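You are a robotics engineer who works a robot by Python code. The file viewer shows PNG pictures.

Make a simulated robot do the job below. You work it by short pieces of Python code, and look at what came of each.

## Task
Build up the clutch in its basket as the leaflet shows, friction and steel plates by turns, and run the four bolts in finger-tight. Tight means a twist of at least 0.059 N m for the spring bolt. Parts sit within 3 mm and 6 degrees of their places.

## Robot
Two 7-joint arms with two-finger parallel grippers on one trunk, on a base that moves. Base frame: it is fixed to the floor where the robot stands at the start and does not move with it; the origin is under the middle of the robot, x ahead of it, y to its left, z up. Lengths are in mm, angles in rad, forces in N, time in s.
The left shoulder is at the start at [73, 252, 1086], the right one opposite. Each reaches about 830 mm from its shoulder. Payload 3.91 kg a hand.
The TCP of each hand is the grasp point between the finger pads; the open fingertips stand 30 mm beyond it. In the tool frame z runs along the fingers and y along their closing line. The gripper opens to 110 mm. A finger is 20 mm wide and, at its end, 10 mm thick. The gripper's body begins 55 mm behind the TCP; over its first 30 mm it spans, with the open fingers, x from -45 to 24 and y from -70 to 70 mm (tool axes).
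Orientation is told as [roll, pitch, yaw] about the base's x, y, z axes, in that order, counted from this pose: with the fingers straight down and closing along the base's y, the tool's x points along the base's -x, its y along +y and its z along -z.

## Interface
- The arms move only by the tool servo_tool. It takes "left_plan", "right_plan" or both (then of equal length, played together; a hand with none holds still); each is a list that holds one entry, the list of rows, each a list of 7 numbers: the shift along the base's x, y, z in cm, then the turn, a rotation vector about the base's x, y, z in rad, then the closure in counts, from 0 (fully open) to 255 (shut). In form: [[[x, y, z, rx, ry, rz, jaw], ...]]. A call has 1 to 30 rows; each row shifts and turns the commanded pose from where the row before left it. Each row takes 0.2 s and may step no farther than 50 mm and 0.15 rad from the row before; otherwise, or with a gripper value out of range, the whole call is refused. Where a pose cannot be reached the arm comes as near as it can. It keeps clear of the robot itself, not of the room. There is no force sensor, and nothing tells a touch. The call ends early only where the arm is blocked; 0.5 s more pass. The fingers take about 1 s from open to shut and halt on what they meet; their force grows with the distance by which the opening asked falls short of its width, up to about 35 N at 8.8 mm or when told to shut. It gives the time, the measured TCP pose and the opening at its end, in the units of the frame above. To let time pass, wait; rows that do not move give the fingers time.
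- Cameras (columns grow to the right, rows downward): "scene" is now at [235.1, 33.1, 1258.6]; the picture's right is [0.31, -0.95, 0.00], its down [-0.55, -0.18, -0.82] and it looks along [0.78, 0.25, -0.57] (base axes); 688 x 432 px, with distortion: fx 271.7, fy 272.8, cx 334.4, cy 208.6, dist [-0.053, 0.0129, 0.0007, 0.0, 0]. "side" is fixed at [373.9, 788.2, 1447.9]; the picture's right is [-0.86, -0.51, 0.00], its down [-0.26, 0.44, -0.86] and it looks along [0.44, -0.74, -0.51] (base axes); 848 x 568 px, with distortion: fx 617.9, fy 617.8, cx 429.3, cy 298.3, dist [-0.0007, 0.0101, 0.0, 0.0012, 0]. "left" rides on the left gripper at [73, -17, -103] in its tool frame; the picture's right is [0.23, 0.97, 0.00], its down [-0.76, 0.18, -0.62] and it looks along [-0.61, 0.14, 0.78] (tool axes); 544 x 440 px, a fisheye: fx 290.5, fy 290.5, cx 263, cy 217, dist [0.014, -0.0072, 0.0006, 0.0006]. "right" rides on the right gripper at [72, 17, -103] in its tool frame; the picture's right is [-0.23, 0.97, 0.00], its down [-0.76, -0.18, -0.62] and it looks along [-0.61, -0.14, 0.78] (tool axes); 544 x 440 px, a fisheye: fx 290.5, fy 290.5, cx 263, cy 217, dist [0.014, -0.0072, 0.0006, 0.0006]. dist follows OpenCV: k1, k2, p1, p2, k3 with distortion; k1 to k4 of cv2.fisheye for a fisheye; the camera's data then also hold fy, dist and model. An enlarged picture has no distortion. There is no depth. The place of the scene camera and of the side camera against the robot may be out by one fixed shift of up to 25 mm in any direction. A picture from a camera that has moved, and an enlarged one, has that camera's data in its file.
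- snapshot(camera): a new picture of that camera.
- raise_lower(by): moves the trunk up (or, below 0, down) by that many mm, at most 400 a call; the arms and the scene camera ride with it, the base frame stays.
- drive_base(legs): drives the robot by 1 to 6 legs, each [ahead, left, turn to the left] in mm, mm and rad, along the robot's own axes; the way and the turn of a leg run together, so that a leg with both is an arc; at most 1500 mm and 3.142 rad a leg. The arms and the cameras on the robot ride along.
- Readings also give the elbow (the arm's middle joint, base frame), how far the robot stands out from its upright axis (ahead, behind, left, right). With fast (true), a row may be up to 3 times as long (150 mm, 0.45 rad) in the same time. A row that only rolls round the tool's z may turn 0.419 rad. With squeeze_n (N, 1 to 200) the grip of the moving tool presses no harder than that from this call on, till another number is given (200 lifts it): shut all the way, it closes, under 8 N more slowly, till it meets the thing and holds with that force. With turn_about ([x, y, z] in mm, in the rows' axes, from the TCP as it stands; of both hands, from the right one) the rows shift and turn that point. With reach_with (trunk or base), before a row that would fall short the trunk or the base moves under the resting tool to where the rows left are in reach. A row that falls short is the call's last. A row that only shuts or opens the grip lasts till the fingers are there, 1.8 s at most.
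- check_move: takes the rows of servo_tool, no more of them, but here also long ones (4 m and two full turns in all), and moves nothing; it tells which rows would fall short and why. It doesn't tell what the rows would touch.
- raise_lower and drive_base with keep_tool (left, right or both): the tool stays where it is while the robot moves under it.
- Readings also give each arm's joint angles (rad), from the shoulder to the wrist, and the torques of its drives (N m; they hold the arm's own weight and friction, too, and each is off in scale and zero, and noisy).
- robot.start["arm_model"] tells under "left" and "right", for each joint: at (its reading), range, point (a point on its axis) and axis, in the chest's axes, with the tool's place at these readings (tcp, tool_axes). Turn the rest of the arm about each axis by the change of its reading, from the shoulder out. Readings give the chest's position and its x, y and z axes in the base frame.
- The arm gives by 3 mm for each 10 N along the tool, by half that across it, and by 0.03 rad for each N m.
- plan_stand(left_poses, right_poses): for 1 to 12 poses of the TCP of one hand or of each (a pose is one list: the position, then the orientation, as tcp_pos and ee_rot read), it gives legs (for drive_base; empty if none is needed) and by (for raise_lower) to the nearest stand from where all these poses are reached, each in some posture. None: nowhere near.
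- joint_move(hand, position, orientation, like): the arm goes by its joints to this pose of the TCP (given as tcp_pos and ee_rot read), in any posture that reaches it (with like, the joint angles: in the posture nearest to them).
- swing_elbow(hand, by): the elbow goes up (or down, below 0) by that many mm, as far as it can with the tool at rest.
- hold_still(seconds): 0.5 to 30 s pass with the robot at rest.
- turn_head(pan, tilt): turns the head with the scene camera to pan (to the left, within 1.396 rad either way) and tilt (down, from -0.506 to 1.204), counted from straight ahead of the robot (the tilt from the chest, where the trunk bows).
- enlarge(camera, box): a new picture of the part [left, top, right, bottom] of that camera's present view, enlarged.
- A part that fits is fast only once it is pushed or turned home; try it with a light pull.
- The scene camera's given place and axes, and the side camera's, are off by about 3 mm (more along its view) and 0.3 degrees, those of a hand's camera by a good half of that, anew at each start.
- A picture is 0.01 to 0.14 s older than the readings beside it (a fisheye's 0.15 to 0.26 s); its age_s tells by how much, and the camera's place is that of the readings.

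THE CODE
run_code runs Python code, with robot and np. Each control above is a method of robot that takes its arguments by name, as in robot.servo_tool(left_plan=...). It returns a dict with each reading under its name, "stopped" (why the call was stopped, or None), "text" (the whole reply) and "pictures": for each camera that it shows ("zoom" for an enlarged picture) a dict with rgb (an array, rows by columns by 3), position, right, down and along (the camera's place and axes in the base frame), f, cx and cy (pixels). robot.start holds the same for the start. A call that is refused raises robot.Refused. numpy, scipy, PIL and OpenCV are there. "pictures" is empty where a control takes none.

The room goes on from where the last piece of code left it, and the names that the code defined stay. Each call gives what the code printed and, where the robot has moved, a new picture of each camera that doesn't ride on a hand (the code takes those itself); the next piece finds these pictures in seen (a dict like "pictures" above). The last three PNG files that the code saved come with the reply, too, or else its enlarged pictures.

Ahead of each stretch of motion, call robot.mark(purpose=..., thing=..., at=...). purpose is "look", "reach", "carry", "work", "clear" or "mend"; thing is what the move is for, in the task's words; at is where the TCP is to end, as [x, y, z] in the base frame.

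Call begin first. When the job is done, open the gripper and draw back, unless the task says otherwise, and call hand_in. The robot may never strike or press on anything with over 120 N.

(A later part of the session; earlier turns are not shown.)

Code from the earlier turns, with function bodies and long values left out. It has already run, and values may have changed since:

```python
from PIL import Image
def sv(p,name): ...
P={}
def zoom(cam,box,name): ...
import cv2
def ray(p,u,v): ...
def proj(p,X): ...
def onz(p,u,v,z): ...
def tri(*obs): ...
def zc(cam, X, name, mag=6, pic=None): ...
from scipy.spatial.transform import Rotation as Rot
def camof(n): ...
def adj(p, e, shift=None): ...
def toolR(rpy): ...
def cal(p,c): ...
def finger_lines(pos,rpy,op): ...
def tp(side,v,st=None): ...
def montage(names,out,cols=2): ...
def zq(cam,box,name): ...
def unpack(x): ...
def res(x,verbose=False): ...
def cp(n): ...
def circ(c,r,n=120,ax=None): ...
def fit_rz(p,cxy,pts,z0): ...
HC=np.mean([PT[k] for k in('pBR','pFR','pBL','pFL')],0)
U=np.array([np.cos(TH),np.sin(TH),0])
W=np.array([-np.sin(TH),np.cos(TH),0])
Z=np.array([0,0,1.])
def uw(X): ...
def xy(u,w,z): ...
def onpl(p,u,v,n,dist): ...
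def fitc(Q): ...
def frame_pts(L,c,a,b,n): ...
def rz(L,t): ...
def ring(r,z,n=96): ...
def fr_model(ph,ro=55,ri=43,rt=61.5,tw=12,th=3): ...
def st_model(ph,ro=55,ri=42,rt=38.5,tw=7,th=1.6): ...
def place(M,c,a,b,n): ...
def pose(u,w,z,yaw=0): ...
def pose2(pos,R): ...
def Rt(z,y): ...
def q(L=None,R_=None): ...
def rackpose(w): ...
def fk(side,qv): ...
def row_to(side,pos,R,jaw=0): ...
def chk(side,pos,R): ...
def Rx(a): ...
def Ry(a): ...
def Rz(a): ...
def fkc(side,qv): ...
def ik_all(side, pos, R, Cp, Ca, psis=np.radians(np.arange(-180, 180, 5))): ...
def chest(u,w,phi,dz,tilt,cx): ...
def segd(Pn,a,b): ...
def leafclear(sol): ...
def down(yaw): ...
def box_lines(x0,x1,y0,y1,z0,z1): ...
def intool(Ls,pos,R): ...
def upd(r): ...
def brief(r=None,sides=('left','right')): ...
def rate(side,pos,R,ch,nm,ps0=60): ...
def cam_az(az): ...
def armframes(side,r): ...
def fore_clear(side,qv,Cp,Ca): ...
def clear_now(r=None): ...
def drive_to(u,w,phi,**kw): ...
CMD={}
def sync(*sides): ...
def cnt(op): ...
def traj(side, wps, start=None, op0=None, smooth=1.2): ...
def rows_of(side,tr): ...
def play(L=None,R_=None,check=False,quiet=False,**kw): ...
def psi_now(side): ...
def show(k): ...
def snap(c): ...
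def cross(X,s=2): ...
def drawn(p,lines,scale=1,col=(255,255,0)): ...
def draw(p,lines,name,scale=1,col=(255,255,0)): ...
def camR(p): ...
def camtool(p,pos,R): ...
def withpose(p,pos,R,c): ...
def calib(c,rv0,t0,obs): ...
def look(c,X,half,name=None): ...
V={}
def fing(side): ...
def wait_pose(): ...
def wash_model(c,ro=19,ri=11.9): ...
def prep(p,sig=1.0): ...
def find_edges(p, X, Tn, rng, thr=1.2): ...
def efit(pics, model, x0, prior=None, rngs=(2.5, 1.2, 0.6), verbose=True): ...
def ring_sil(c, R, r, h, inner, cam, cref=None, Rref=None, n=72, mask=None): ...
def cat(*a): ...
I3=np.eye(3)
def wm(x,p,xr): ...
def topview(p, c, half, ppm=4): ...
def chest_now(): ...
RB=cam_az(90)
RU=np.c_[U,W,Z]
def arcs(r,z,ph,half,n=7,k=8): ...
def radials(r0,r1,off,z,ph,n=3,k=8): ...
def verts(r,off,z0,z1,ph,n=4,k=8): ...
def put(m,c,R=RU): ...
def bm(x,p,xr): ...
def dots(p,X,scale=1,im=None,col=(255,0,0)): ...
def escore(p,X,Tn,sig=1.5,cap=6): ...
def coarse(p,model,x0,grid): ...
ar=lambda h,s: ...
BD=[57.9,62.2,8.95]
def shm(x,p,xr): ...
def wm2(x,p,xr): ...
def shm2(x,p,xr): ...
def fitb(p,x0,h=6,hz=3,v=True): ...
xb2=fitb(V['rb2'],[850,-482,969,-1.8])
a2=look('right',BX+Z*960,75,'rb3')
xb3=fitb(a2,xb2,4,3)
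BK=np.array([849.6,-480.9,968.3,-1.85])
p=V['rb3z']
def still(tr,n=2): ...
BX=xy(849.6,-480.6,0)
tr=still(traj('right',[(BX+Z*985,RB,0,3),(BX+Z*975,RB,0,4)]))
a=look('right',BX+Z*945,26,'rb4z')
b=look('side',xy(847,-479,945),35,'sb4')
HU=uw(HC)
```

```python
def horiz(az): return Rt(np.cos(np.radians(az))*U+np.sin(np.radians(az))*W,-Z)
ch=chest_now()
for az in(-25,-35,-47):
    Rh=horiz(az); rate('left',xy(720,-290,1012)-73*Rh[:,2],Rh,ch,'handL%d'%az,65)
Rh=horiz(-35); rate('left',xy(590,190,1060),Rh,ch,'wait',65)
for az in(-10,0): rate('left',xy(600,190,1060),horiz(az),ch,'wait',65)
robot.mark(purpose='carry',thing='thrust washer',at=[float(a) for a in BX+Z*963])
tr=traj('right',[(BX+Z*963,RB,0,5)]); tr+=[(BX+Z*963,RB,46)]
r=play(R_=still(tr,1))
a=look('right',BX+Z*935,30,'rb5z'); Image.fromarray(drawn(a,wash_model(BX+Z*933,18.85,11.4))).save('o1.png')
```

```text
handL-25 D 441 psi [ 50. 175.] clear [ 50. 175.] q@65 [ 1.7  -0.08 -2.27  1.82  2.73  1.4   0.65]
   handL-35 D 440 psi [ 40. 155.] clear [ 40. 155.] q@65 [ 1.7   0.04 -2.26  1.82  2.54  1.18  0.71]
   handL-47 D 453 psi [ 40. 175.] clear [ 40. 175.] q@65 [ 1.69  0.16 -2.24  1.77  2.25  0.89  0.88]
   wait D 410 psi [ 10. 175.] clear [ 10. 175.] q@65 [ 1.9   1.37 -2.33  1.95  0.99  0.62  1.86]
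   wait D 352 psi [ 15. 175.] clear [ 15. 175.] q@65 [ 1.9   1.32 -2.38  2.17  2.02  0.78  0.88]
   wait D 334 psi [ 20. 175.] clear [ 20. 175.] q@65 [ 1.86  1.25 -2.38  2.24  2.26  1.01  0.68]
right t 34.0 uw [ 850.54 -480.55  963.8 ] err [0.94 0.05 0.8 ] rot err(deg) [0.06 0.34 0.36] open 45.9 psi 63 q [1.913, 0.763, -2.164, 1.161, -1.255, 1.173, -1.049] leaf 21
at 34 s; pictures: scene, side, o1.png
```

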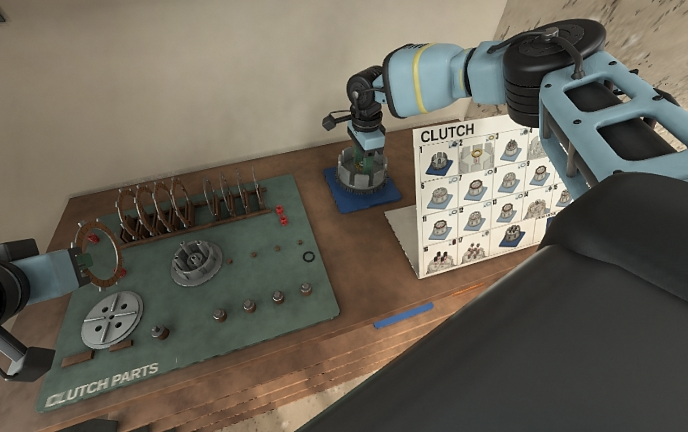

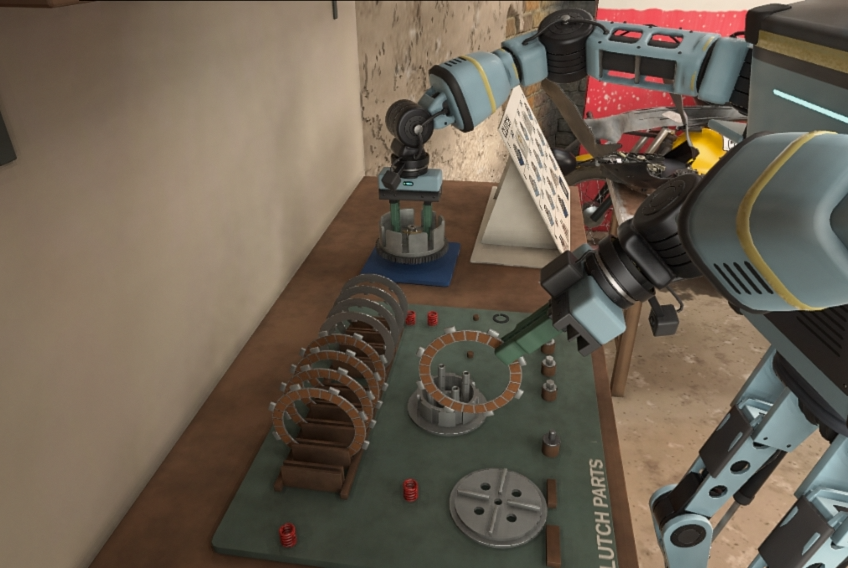

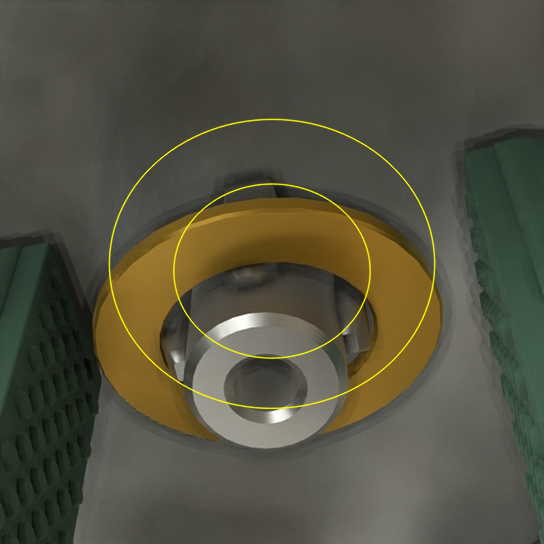

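```python
b=look('side',xy(847,-479,945),28,'sb5'); c=look('scene',xy(847,-480,945),45,'cb5')
def tiltR(a,b): return RU@Rot.from_rotvec(np.radians([a,b,0])).as_matrix()
def wm3(x,p,xr):
    c=xy(*x[:3]); R=tiltR(x[3],x[4]); return cat(ring_sil(c,R,18.85,0,False,p['position']),ring_sil(c,R,11.4,0,True,p['position']))
a=V['rb5z']
x1=coarse(a,wm3,[849.6,-481,946,20,0],{0:ar(1,.5),1:ar(2,.5),2:ar(3,1),3:ar(8,4)}); xw=efit([a],wm3,x1,rngs=(1,.6)); print(xw)
montage([dots(a,wm3(xw,a,xw)[0]),b['rgb']],'o1.png'); sv(c,'o2.png')
```

```text
fit right pts 144 found 129 inl 90 med 0.08
[ 849.2  -480.4   946.84   17.57    0.15]
at 34 s; pictures: o1.png, o2.png
```

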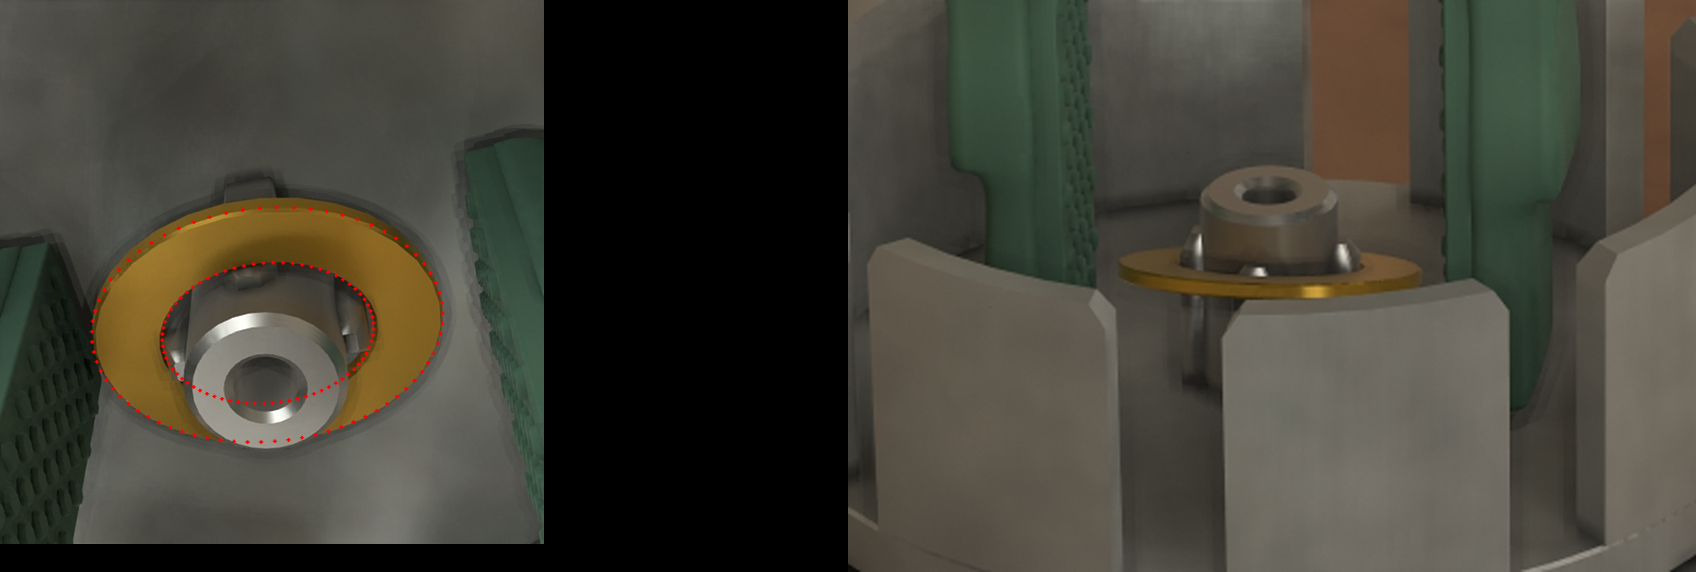

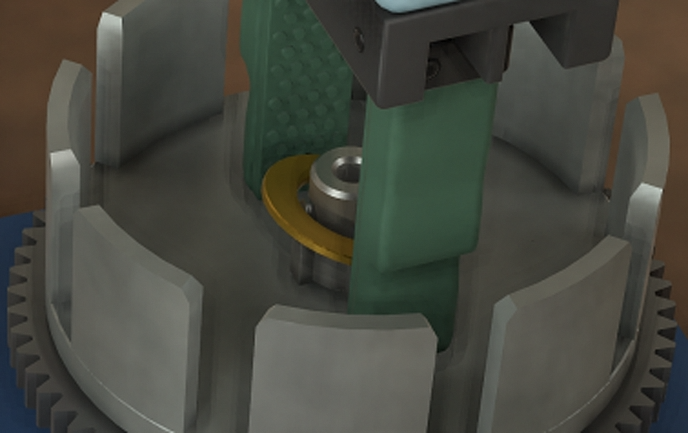

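```python
xsft=efit([a],shm,[849.3,-481,955.7,7.43,4.22],prior=[3,3,3,.003,.003],rngs=(1,.7,.4)); print('shaft',xsft)
PX=xy(xsft[0],-481+5,0)
robot.mark(purpose='mend',thing='thrust washer',at=[float(v) for v in PX+Z*973])
tr=traj('right',[(BX+Z*986,RB,46,12)],smooth=.6)
tr+=traj('right',[(PX+Z*987,RB,24.5,10,.135,1.5),(PX+Z*981,RB,24.5,5),(PX+Z*973,RB,24.5,3)],start=tr[-1][:2],op0=46)
r=play(R_=still(tr,2))
a=look('right',BX+Z*942,30,'rb6z'); b=look('side',xy(847,-479,945),28,'sb6')
montage([a['rgb'],b['rgb']],'o1.png')
```

```text
fit right pts 144 found 140 inl 140 med 0.01
shaft [ 849.05 -479.99  957.34    7.43    4.22]
right t 36.8 uw [ 850.07 -477.22  973.8 ] err [ 1.02 -1.22  0.8 ] rot err(deg) [0.11 0.29 0.24] open 24.3 psi 63 q [1.929, 0.766, -2.154, 1.178, -1.264, 1.19, -1.031] leaf 26
at 37 s; pictures: scene, side, o1.png
```

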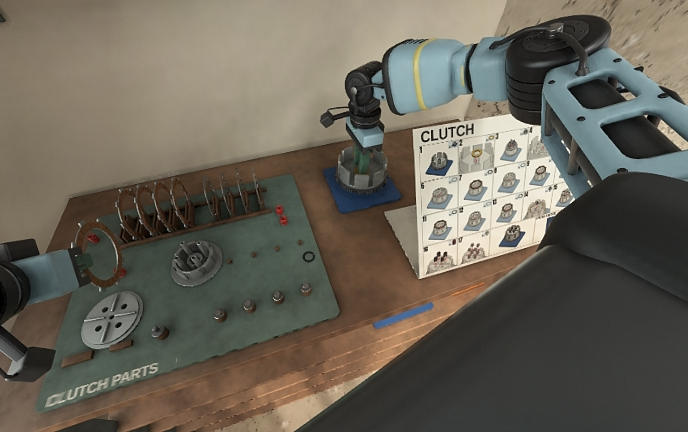

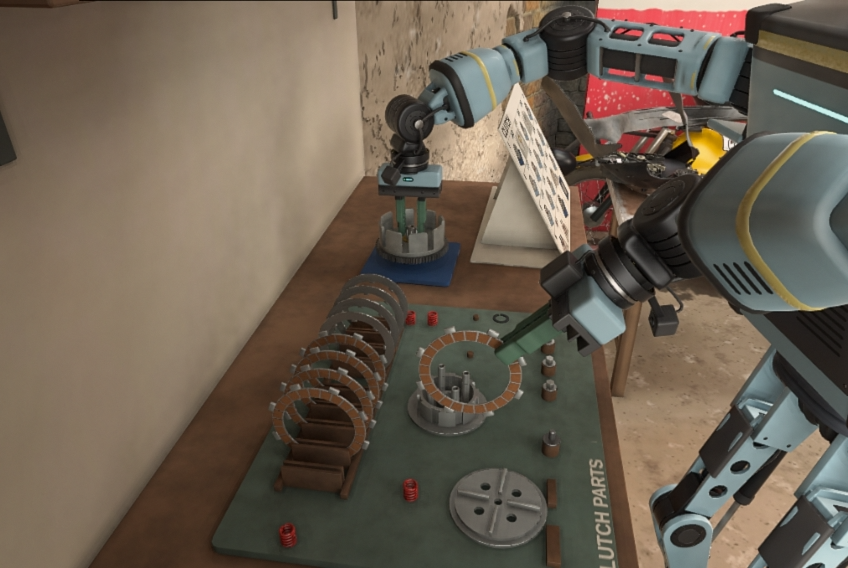

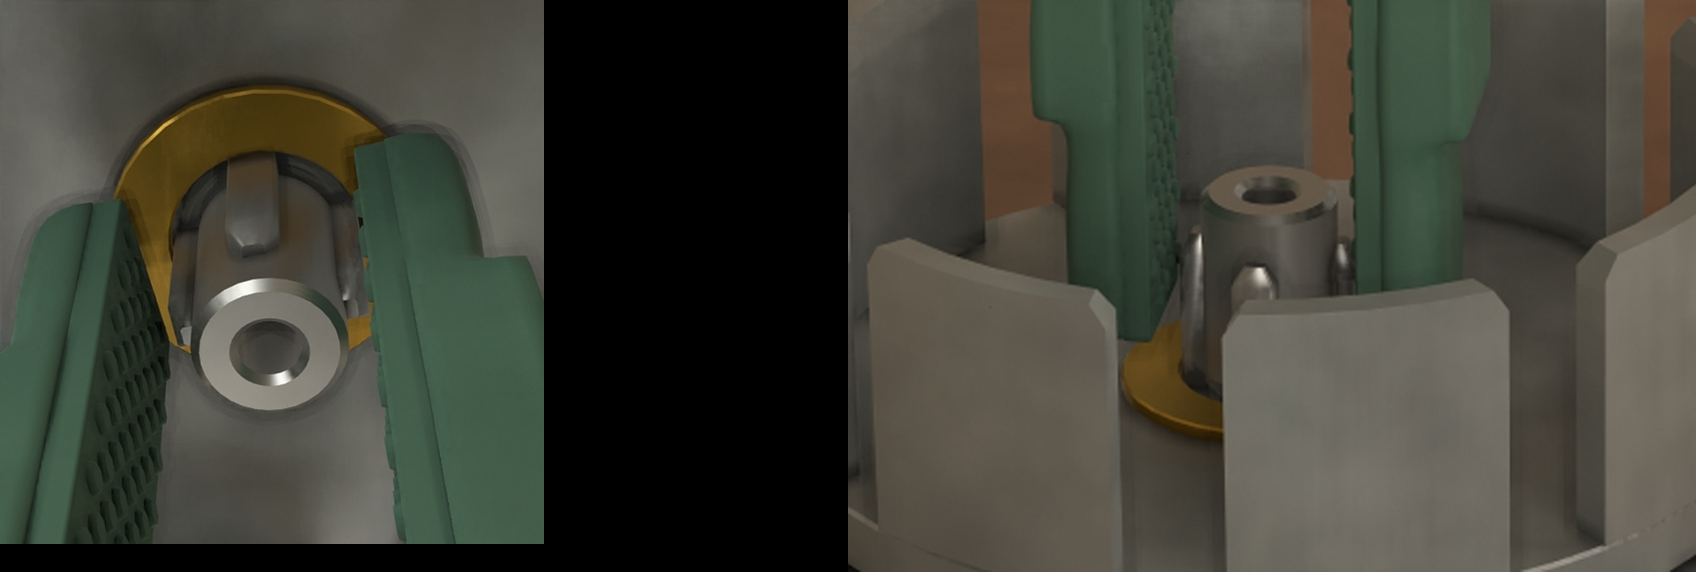

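```python
a=V['rb6z']
xsft=efit([a],shm,[849.3,-481,956,7.43,4.22],prior=[3,3,3,.003,.003],rngs=(1,.7,.4)); print('shaft',xsft)
def wm4(x,p,xr):
    c=xy(*x[:3]); R=tiltR(x[3],x[4]); mk=lambda t: np.sin(t)>0.3; return cat(ring_sil(c,R,18.7,0,False,p['position'],mask=mk),ring_sil(c,R,11.4,0,True,p['position'],mask=mk))
x1=coarse(a,wm4,[849.2,-480.5,933,0,0],{0:ar(1,.5),1:ar(1,.5),2:ar(3,.5)}); print(efit([a],wm4,x1,prior=[.5,.5,5,1,1],rngs=(1,.6)))
for uv,z in [((250,252),950),((252,153),933)]:
    d=uw(onz(a,*uv,z+xsft[2]-956))-xsft[:3]; print('spline az',np.degrees(np.arctan2(d[1],d[0])),np.hypot(*d[:2]))
HUBc=xy(726.0,-54.2,0)+xy(2,-0.5,0); RHub=cam_az(72.8)
robot.mark(purpose='reach',thing='hub',at=[float(v) for v in HUBc+Z*932])
tr=still(traj('right',[(PX+Z*992,None,None,14),(PX+xy(-5,5,1035),None,40,32),(xy(745,-290,1030),cam_az(80),90),(HUBc+xy(0,-25,1005),RHub,102),(HUBc+Z*975,RHub,102,25),(HUBc+Z*953,RHub,102,18)]))
tl=traj('left',[(CMD['left'][0]+xy(-10,150,0),None,0,20)])
r=play(L=tl,R_=tr)
a=look('right',HUBc+Z*920,62,'rh1'); Image.fromarray(drawn(a,fing('right')+[circ(HUBc+Z*916,r_) for r_ in(34,41)],1.4)).save('o1.png')
```

```text
fit right pts 144 found 144 inl 144 med 0.01
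shaft [ 849.46 -479.89  957.64    7.43    4.22]
   fit right pts 58 found 54 inl 51 med 0.03
[ 849.42 -479.33  934.54   -0.32    0.47]
spline az 90.1940765612361 8.822010490391234
spline az 85.76252624206485 11.923607026585755
left t 40.7 uw [ 629.76  200.13 1080.7 ] err [ 0.45 -0.43  0.  ] rot err(deg) [-0.08  0.08  0.17] open 1.8 psi 78 q [2.161, 1.203, -2.129, 2.147, -2.225, 0.794, -2.117] 
right t 40.7 uw [728.43 -56.15 953.3 ] err [ 0.43 -1.45  0.3 ] rot err(deg) [ 0.35 -0.05  0.08] open 102.5 psi 61 q [1.817, -0.119, -2.087, 0.93, -1.196, 1.187, -0.086] leaf 166
at 41 s; pictures: scene, side, o1.png
```

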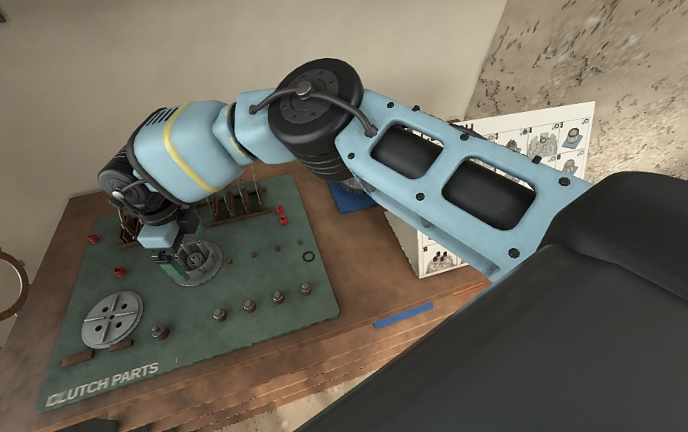

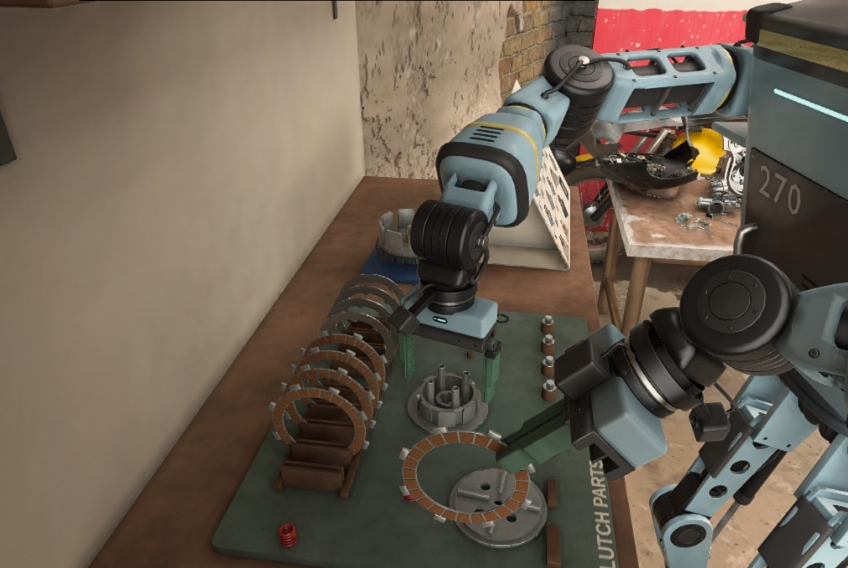

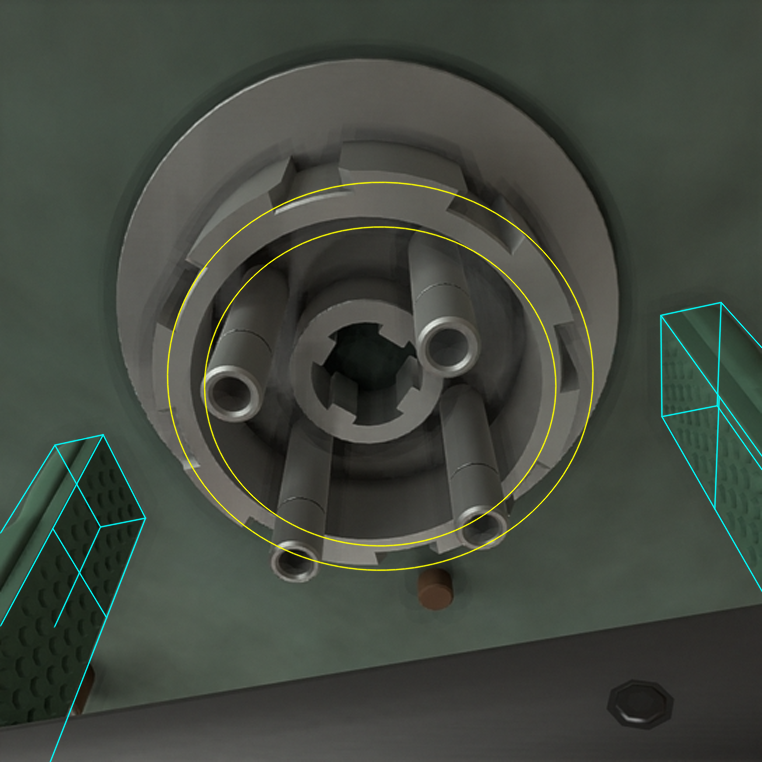

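```python
def rings(r,z,n=48,c=(0,0)):
    t=np.arange(n)*2*np.pi/n; return np.c_[c[0]+r*np.cos(t),c[1]+r*np.sin(t),z+0*t],np.c_[-np.sin(t),np.cos(t),0*t]
HD=[34,15.8,-10.6,24.7,3.6,53.9,-24.6]   # drum inner r, boss r, boss dz, post dz, post hole r, flange r, flange dz (from drum top)
def hubm(x,p,xr):
    u,w,z,ph,a,b=x[:6]; d=x[6:13] if len(x)>6 else HD; ph=np.radians(ph)
    m=[rings(d[0],0,72),rings(d[1],d[2],36),rings(d[5],d[6],48)]+[rings(d[4],d[3],16,(25*np.cos(ph+k*np.pi/2),25*np.sin(ph+k*np.pi/2))) for k in range(4)]
    return put(cat(*m),xy(u,w,z),tiltR(a,b))
p=V['rh1']
x1=coarse(p,hubm,[726,-52.5,916.5,28,0,0],{0:ar(3,.6),1:ar(3,.6),2:ar(2,1)}); print(x1)
xhub=efit([p],hubm,np.r_[x1,HD],prior=[3,3,3,3,.3,.3,1,1,1,1,1,1,1],rngs=(1,.6,.4)); print(xhub)
print(efit([V['sh0']],hubm,np.r_[726,-54.2,916.5,28,0,0,HD],prior=[3,.001,3,3,.1,.1,1,1,1,1,1,1,1],rngs=(1,.6,.4)))
Image.fromarray(dots(p,hubm(xhub,p,xhub)[0],1.4)).save('o1.png')
```

```text
[726.6 -51.9 916.5  28.    0.    0. ]
   fit right pts 220 found 194 inl 179 med 0.03
[726.25 -52.33 914.91  27.82  -0.28   0.05  34.07  15.91 -10.71  25.02   3.53  54.2  -24.46]
   fit side pts 220 found 197 inl 184 med 0.03
[726.07 -54.2  916.6   27.76   0.02  -0.    33.95  15.95 -10.78  24.11   2.99  53.95 -24.48]
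at 41 s; pictures: o1.png
```

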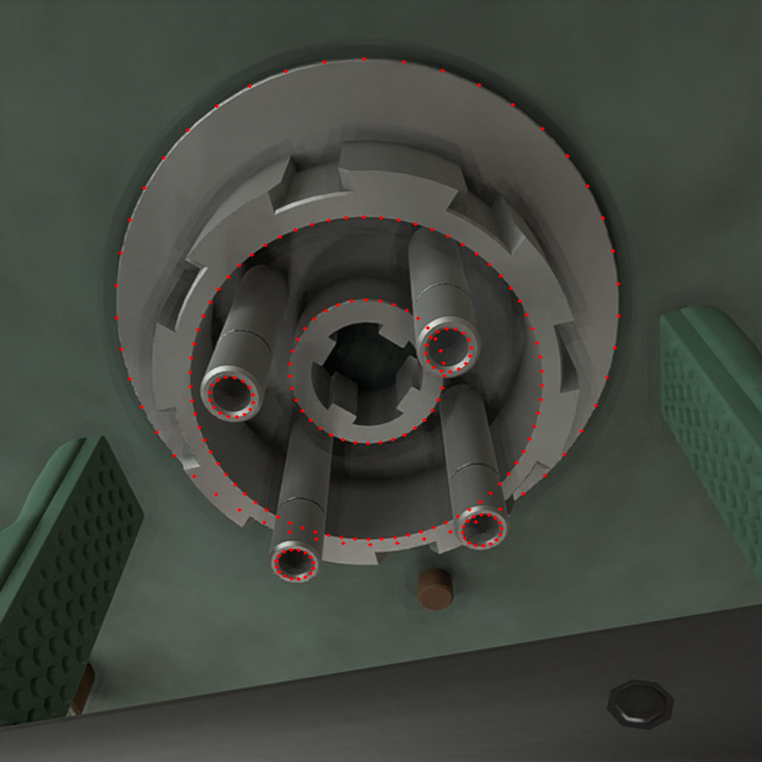

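```python
HD=[34.0,15.93,-10.75,25.0,3.53,54.1,-24.47]
g=xy(726.25,-52.35,931)
robot.mark(purpose='reach',thing='hub',at=[float(v) for v in g])
tr=traj('right',[(g+14*Z,RHub,94,10),(g,RHub,88,10)]); tr+=[(g,RHub,88),(g,RHub,0)]
r=play(R_=still(tr,1),squeeze_n=200)
a=look('right',g-12*Z,62,'rh2')
x1=coarse(a,hubm,[726.25,-52.35,915,27.8,0,0],{0:ar(1.2,.6),1:ar(1.2,.6),2:ar(1,1)})
xhub=efit([a],hubm,x1,prior=[3,3,3,3,2,2],rngs=(1,.6,.4)); print(xhub)
Image.fromarray(dots(a,hubm(xhub,a,xhub)[0],1)).save('o1.png')
```

```text
right t 42.5 uw [725.55 -53.68 930.5 ] err [-0.7  -1.33 -0.5 ] rot err(deg) [ 0.31 -0.16  0.08] open 81.1 psi 62 q [1.772, -0.138, -2.103, 0.899, -1.215, 1.161, -0.086] leaf 165
   fit right pts 220 found 192 inl 169 med 0.05
[726.37 -51.51 916.78  27.83  -0.3    0.17]
at 43 s; pictures: scene, side, o1.png
```

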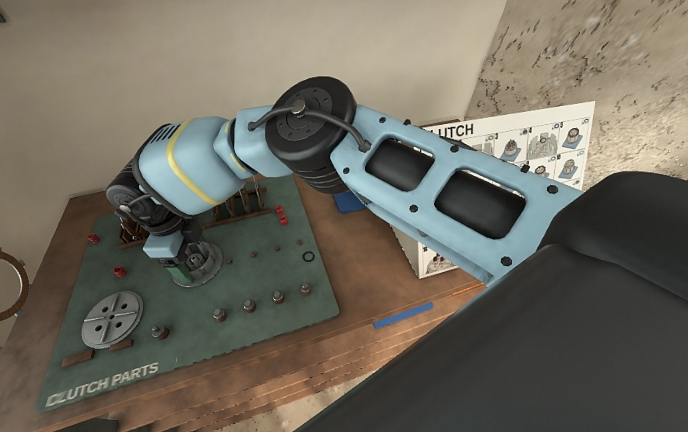

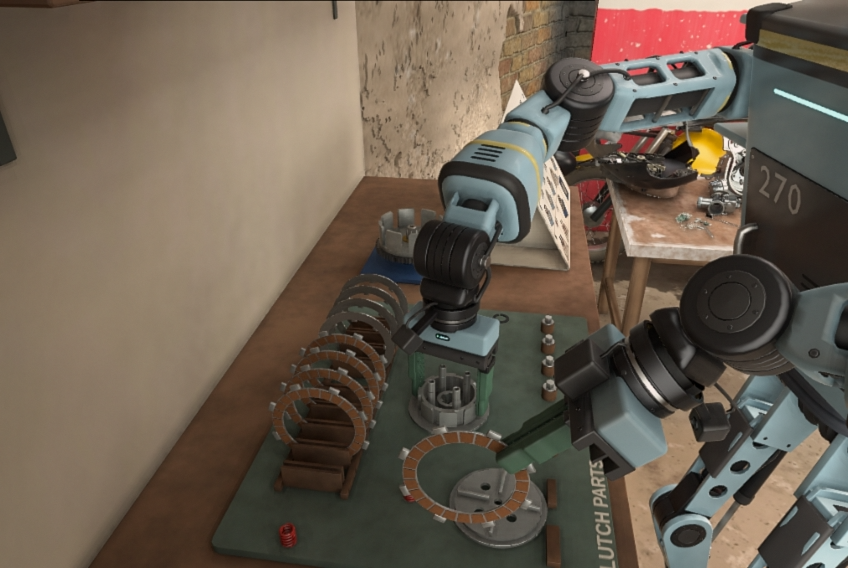

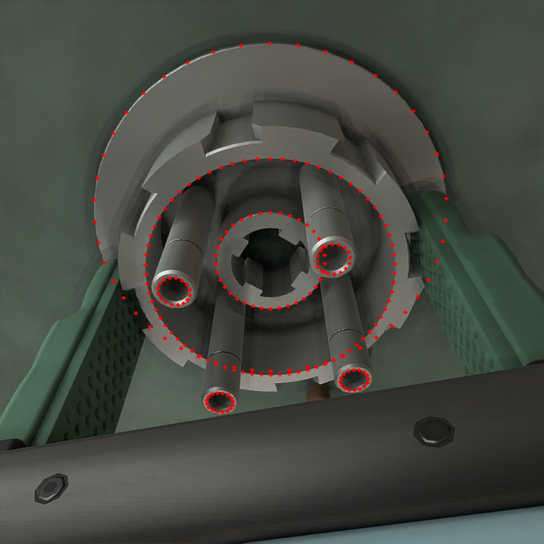

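```python
for half,off in [(45,0),(62,0),(80,0),(62,15),(100,0)]:
    a=look('right',g-12*Z+off*U,half); x=efit([a],hubm,xhub,prior=[3,3,3,3,2,2],rngs=(1,.6,.4),verbose=False); print(half,off,x,a['f'],a['raw']['age_s'])
print('rh1 refit',efit([V['rh1']],hubm,[726.25,-52.33,914.9,27.8,0,0],prior=[3,3,3,3,2,2],rngs=(1,.6,.4)))
print('free dims now',efit([V['rh2']],hubm,np.r_[xhub,HD],prior=[3,3,3,3,.3,.3,1,1,1,1,1,1,1],rngs=(1,.6,.4)))
b=look('side',HC-25*Z,55); print('side',efit([b],hubm,[726,-54.2,916.5,28,0,0],prior=[3,.001,3,3,1,1],rngs=(1,.6,.4)))
draw(b,fing('right'),'o1.png')
```

```text
45 0 [726.4  -51.51 916.83  27.82  -0.35   0.14] 749.3 0.215
62 0 [726.37 -51.51 916.79  27.83  -0.3    0.17] 499.0 0.215
80 0 [726.36 -51.48 916.73  27.84  -0.17   0.3 ] 337.1 0.215
62 15 [726.35 -51.49 916.76  27.75  -0.28   0.19] 463.9 0.215
100 0 [726.29 -51.45 916.62  27.76  -0.14   0.2 ] 230.7 0.215
   fit right pts 220 found 196 inl 178 med 0.04
rh1 refit [726.32 -52.21 915.17  27.84  -0.29   0.06]
   fit right pts 220 found 193 inl 172 med 0.04
free dims now [726.28 -51.66 916.54  27.83  -0.32   0.16  34.09  15.9  -10.72  24.98   3.53  54.26 -24.53]
   fit side pts 220 found 126 inl 70 med 0.18
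side [725.5  -54.2  916.08  27.7   -0.    -0.24]
at 43 s; pictures: o1.png
```

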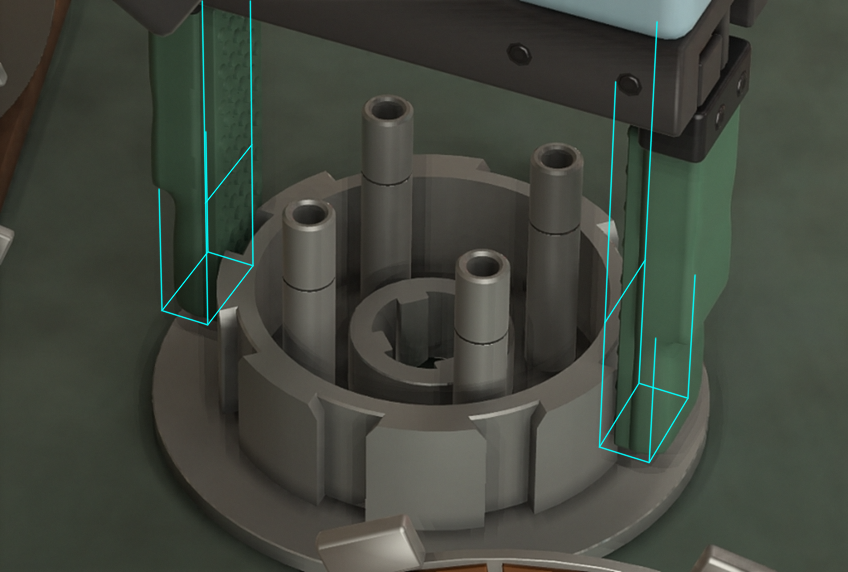

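```python
RB=cam_az(88.2); BX=xy(849.5,-481.2,0)
robot.mark(purpose='carry',thing='hub',at=[float(v) for v in BX+Z*975])
tr=still(traj('right',[(g+20*Z,RHub,0,14),(g+xy(0,-20,85),None,0,32),(xy(745,-290,1038),cam_az(82),0,40),(BX+xy(-6,12,1038),RB,0,34),(BX+Z*1028,RB,0,14),(BX+Z*1006,RB,0,11)]))
r=play(R_=tr)
HUBT=CMD['right'][1]@(RHub.T@(xy(*xhub[:3])-g))   # drum top from the TCP
def fit_hub_basket(name,xb0):
    a=look('right',BX+Z*975,72,name); c0=uw(CMD['right'][0]+HUBT)
    x1=coarse(a,hubm,[*c0,43.2,0,0],{0:ar(1.2,.6),1:ar(1.2,.6),2:ar(1,1)})
    xh=efit([a],hubm,x1,prior=[3,3,3,3,2,2],rngs=(1,.6,.4))
    xb=fitb(a,xb0,3,3); print('hub',xh,'\nbasket',xb,'\ndiff',xb[:3]-xh[:3])
    return a,xh,xb
a,xh,xb=fit_hub_basket('rh3',BK)
b=look('side',xy(847,-479,970),50,'sh3')
montage([dots(a,np.r_[hubm(xh,a,xh)[0],bm(np.r_[xb,BD],0,0)[0]]),b['rgb']],'o1.png')
```

```text
right t 47.0 uw [ 849.32 -482.21 1007.  ] err [-0.18 -1.01  1.  ] rot err(deg) [ 0.41  0.27 -0.02] open 81.1 psi 65 q [1.988, 0.784, -2.155, 1.189, -1.243, 1.25, -1.009] leaf 47
   fit right pts 220 found 182 inl 156 med 0.04
   fit right pts 160 found 116 inl 79 med 0.12
hub [ 849.43 -480.33  991.81   43.12   -0.31    0.07] 
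basket [ 849.29 -480.16  968.61   -1.42] 
diff [ -0.14   0.17 -23.19]
at 47 s; pictures: scene, side, o1.png
```

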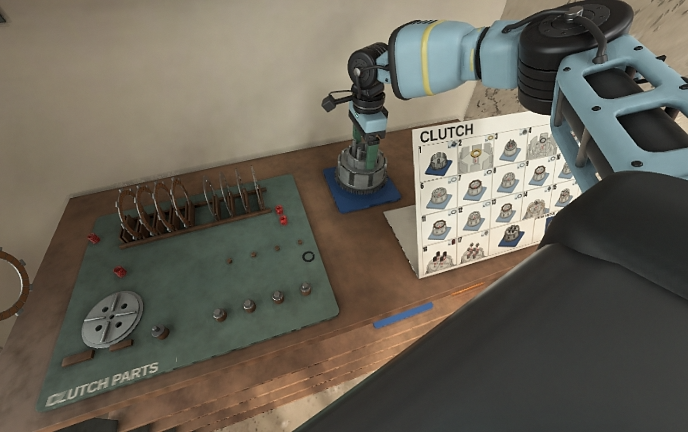

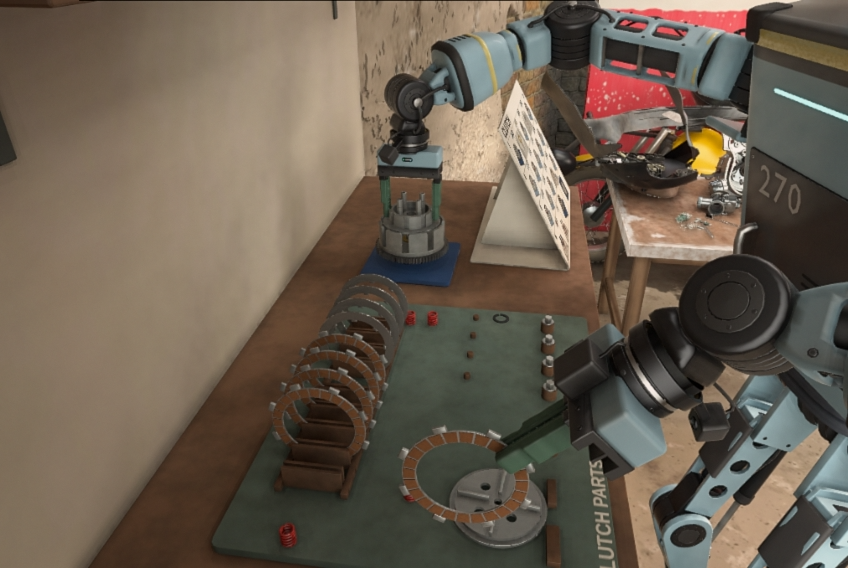

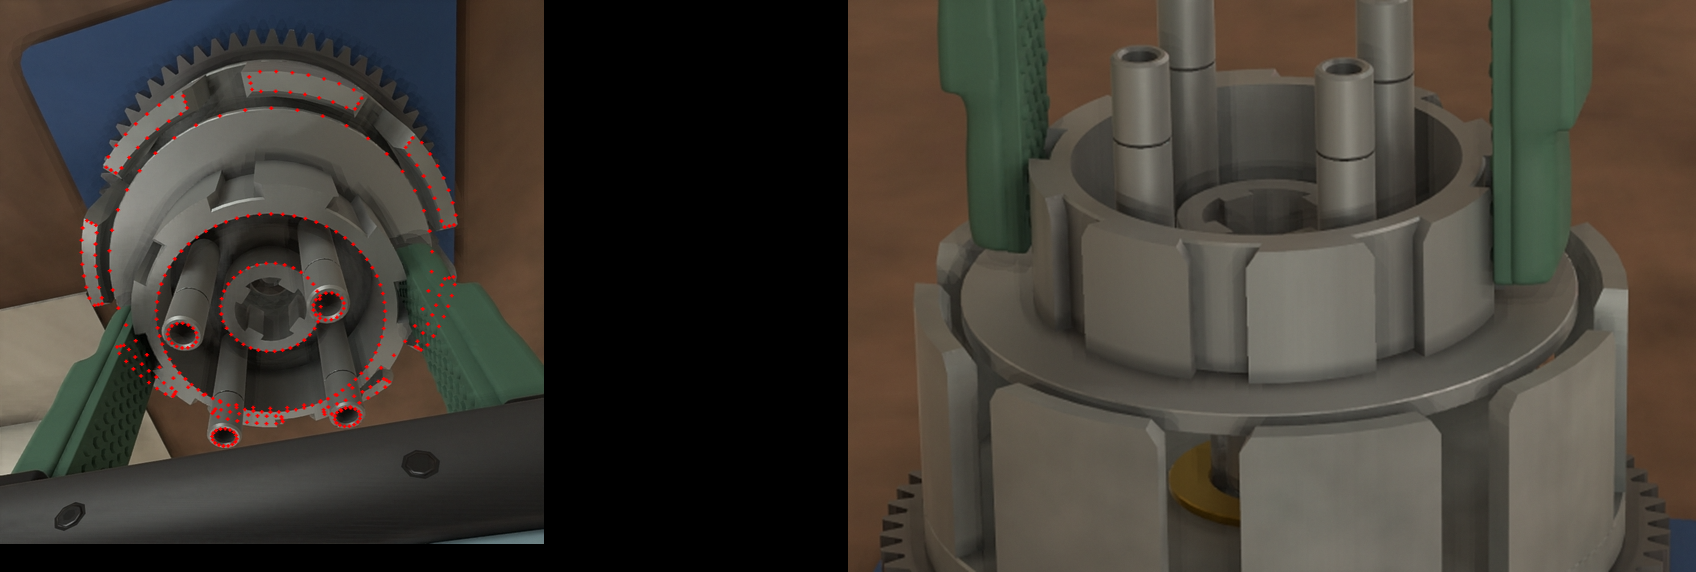

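```python
BX=BX+xy(-0.14,0.17,0)
r=play(R_=still(traj('right',[(BX+Z*991,RB,0,5)])))
a,xh,xb=fit_hub_basket('rh4',xb)
Image.fromarray(a['rgb']).save('o1.png')
```

```text
right t 48.5 uw [ 850.57 -481.54  991.7 ] err [ 1.21 -0.51  0.7 ] rot err(deg) [ 0.47  0.5  -0.07] open 81.1 psi 64 q [1.957, 0.778, -2.154, 1.178, -1.248, 1.223, -1.011] leaf 37
   fit right pts 220 found 183 inl 135 med 0.06
   fit right pts 160 found 128 inl 81 med 0.12
hub [ 849.26 -480.19  976.79   43.06   -0.31    0.06] 
basket [ 849.08 -480.28  968.8    -1.39] 
diff [-0.19 -0.09 -7.99]
at 49 s; pictures: scene, side, o1.png
```

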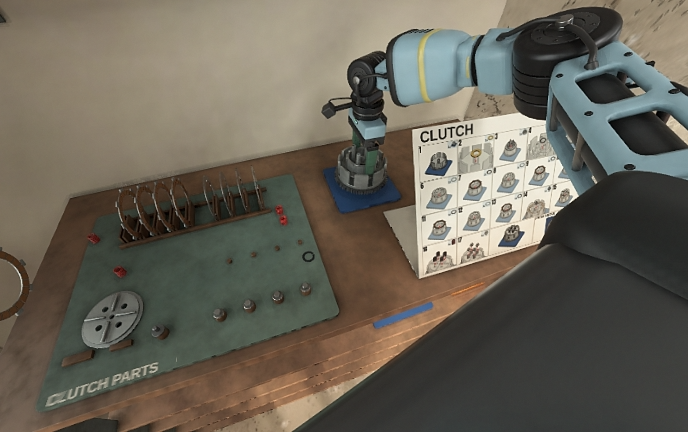

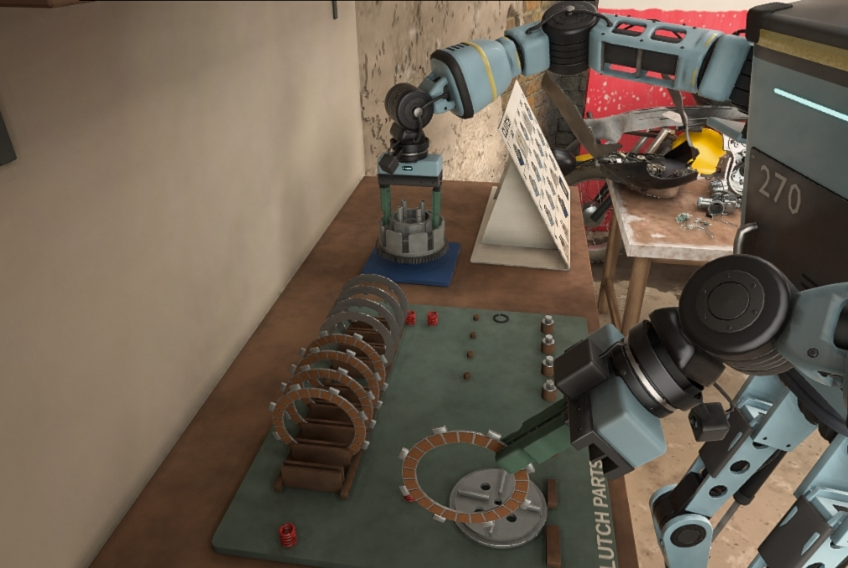

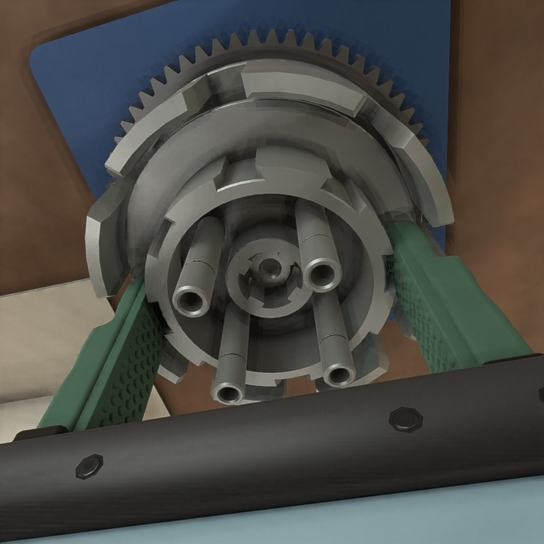

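```python
BX=BX+xy(-0.15,0,0)
r=play(R_=still(traj('right',[(BX+Z*978,RB,0,5),(BX+Z*972.5,RB,0,3)])))
a,xh,xb=fit_hub_basket('rh5',xb)
z_=look('right',xy(*xb[:3])-15*Z,22,'rh5z')
xsft=efit([z_],shm,[xb[0],xb[1],xb[2]-12,7.43,4.22],prior=[3,3,3,.003,.003],rngs=(1,.7,.4)); print('shaft',xsft)
montage([z_['rgb'],topview(z_,xy(xh[0],xh[1],xh[2]-10.75),20,13)],'o1.png')
```

```text
right t 50.2 uw [ 849.12 -481.91  974.5 ] err [-0.09 -0.88  2.  ] rot err(deg) [ 0.35  0.27 -0.19] open 81.1 psi 63 q [1.92, 0.771, -2.152, 1.162, -1.255, 1.194, -1.014] leaf 25
   fit right pts 220 found 185 inl 120 med 0.07
   fit right pts 160 found 112 inl 87 med 0.07
hub [ 849.09 -480.16  958.25   43.08   -0.27    0.07] 
basket [ 848.89 -480.02  966.89   -1.35] 
diff [-0.19  0.14  8.64]
   fit right pts 144 found 143 inl 143 med 0.01
shaft [ 849.09 -479.71  956.03    7.43    4.22]
at 50 s; pictures: scene, side, o1.png
```

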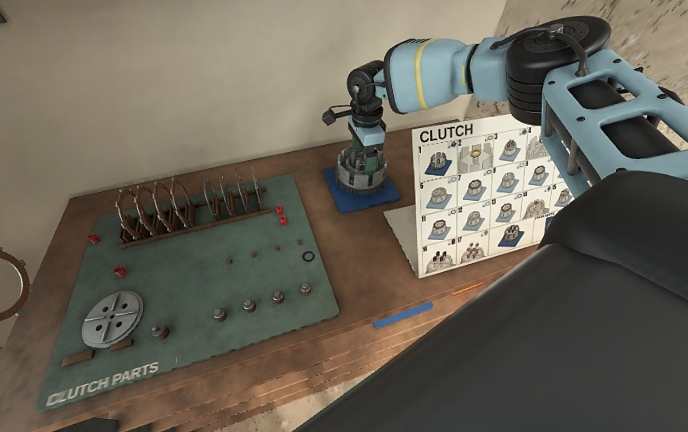

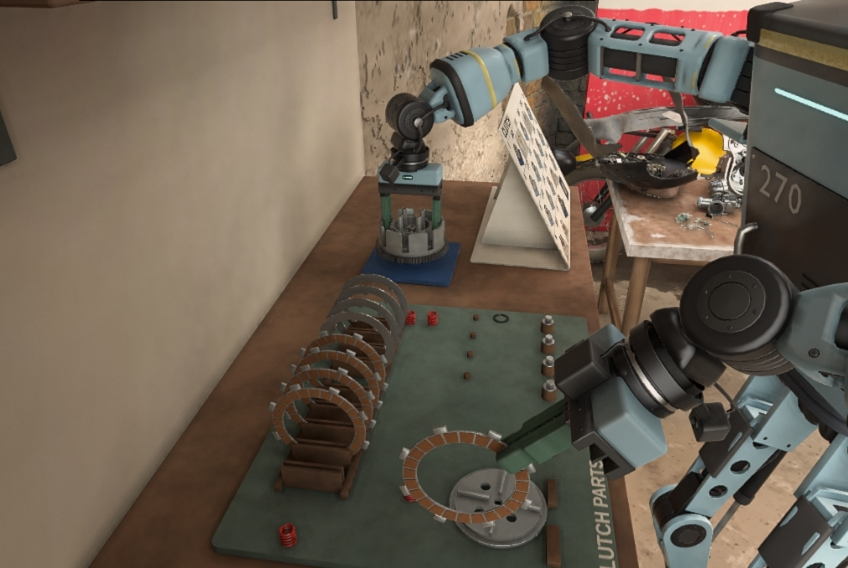

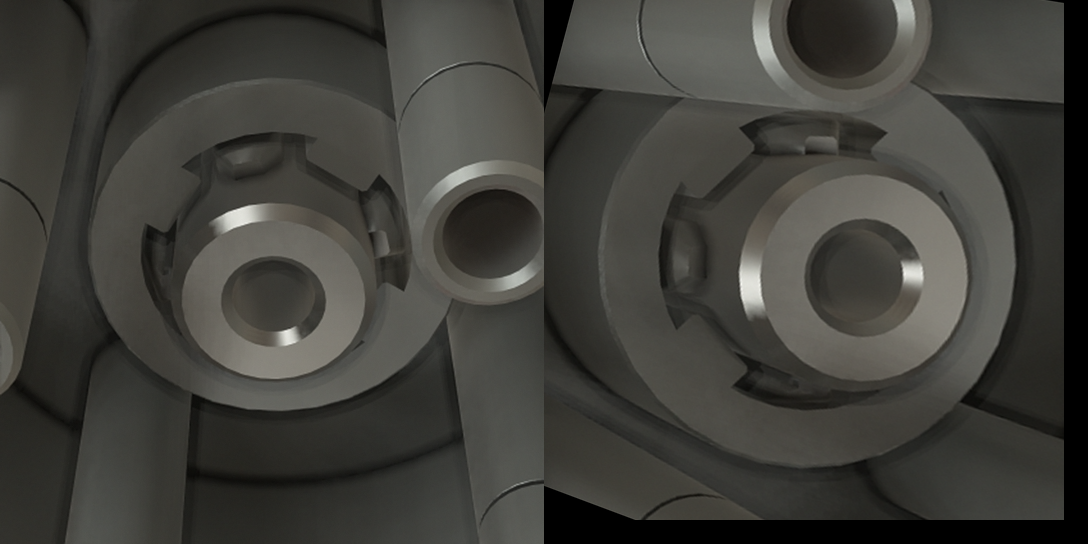

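```python
p=zq('scene',[505,128,560,165],'lf4'); p2=zq('scene',[490,190,570,250],'lf14')
c=look('scene',xy(666,-285.6,890),22,'ccl'); b=look('side',xy(666,-285.6,890),20,'scl')
def clipm(x,p,xr):
    c=xy(*x[:3]); return cat(ring_sil(c,I3,x[3],x[5],False,p['position'],xy(*xr[:3])),ring_sil(c,I3,x[4],x[5],True,p['position'],xy(*xr[:3])))
xc=efit([b],clipm,[666.1,-285.6,890.8,13.4,9.4,1.5],prior=[3,3,.001,2,2,1],rngs=(1.2,.7,.4)); print(xc)
montage([p['rgb'],p2['rgb'],topview(c,xy(666,-285.6,890.8),20,10),topview(b,xy(666,-285.6,890.8),20,10)],'o1.png')
```

```text
fit side pts 144 found 141 inl 137 med 0.03
[ 665.93 -285.74  890.8    13.41    8.89    1.42]
at 50 s; pictures: o1.png
```

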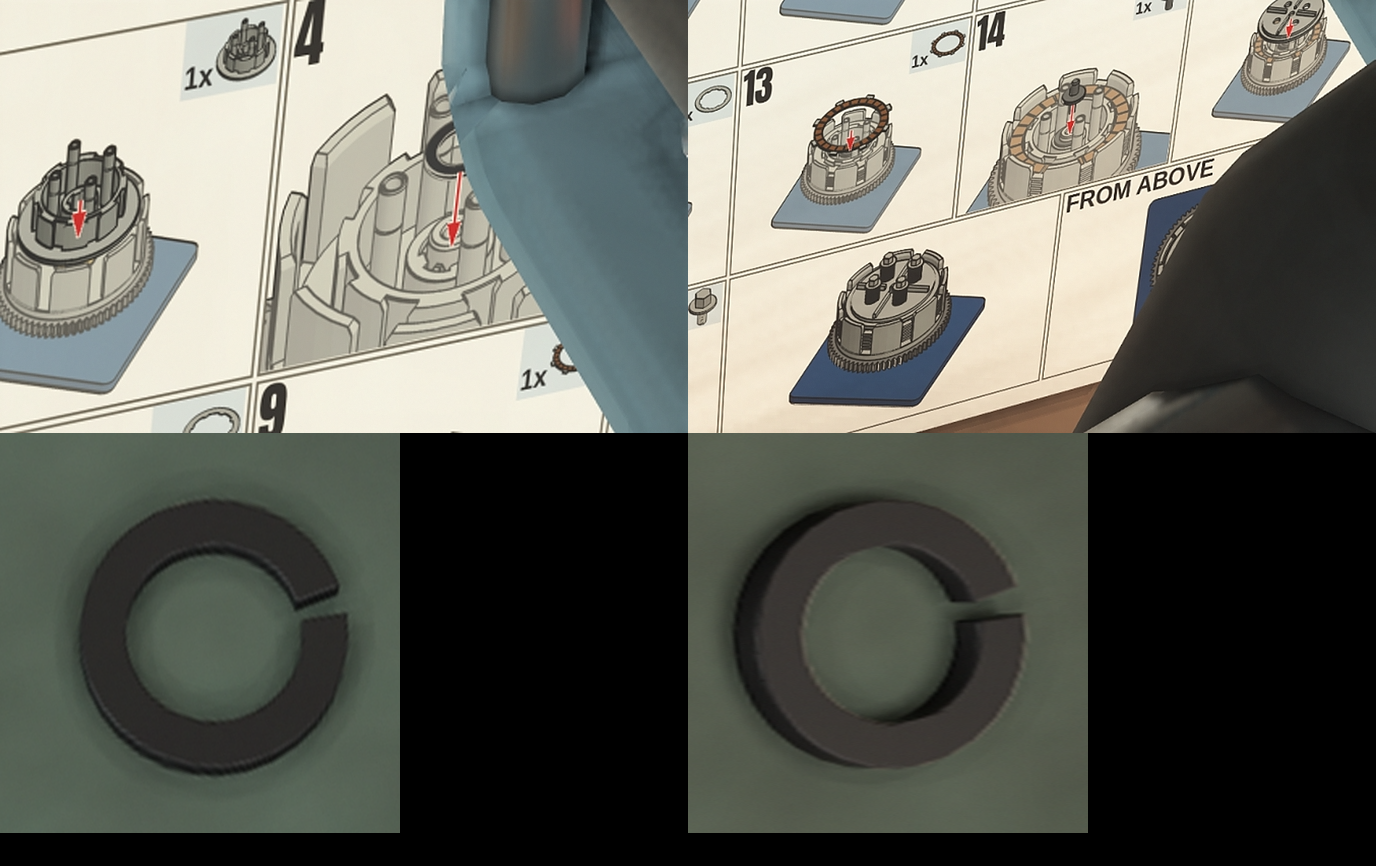

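```python
a=cv2.resize(P['lf_top']['rgb'][5:165,490:650],None,fx=4,fy=4,interpolation=cv2.INTER_CUBIC)
b=cv2.resize(P['lf2']['rgb'][70:190,280:400],None,fx=5.3,fy=5.3,interpolation=cv2.INTER_CUBIC)
montage([a,b],'o1.png')
```

```text
at 50 s; pictures: o1.png
```

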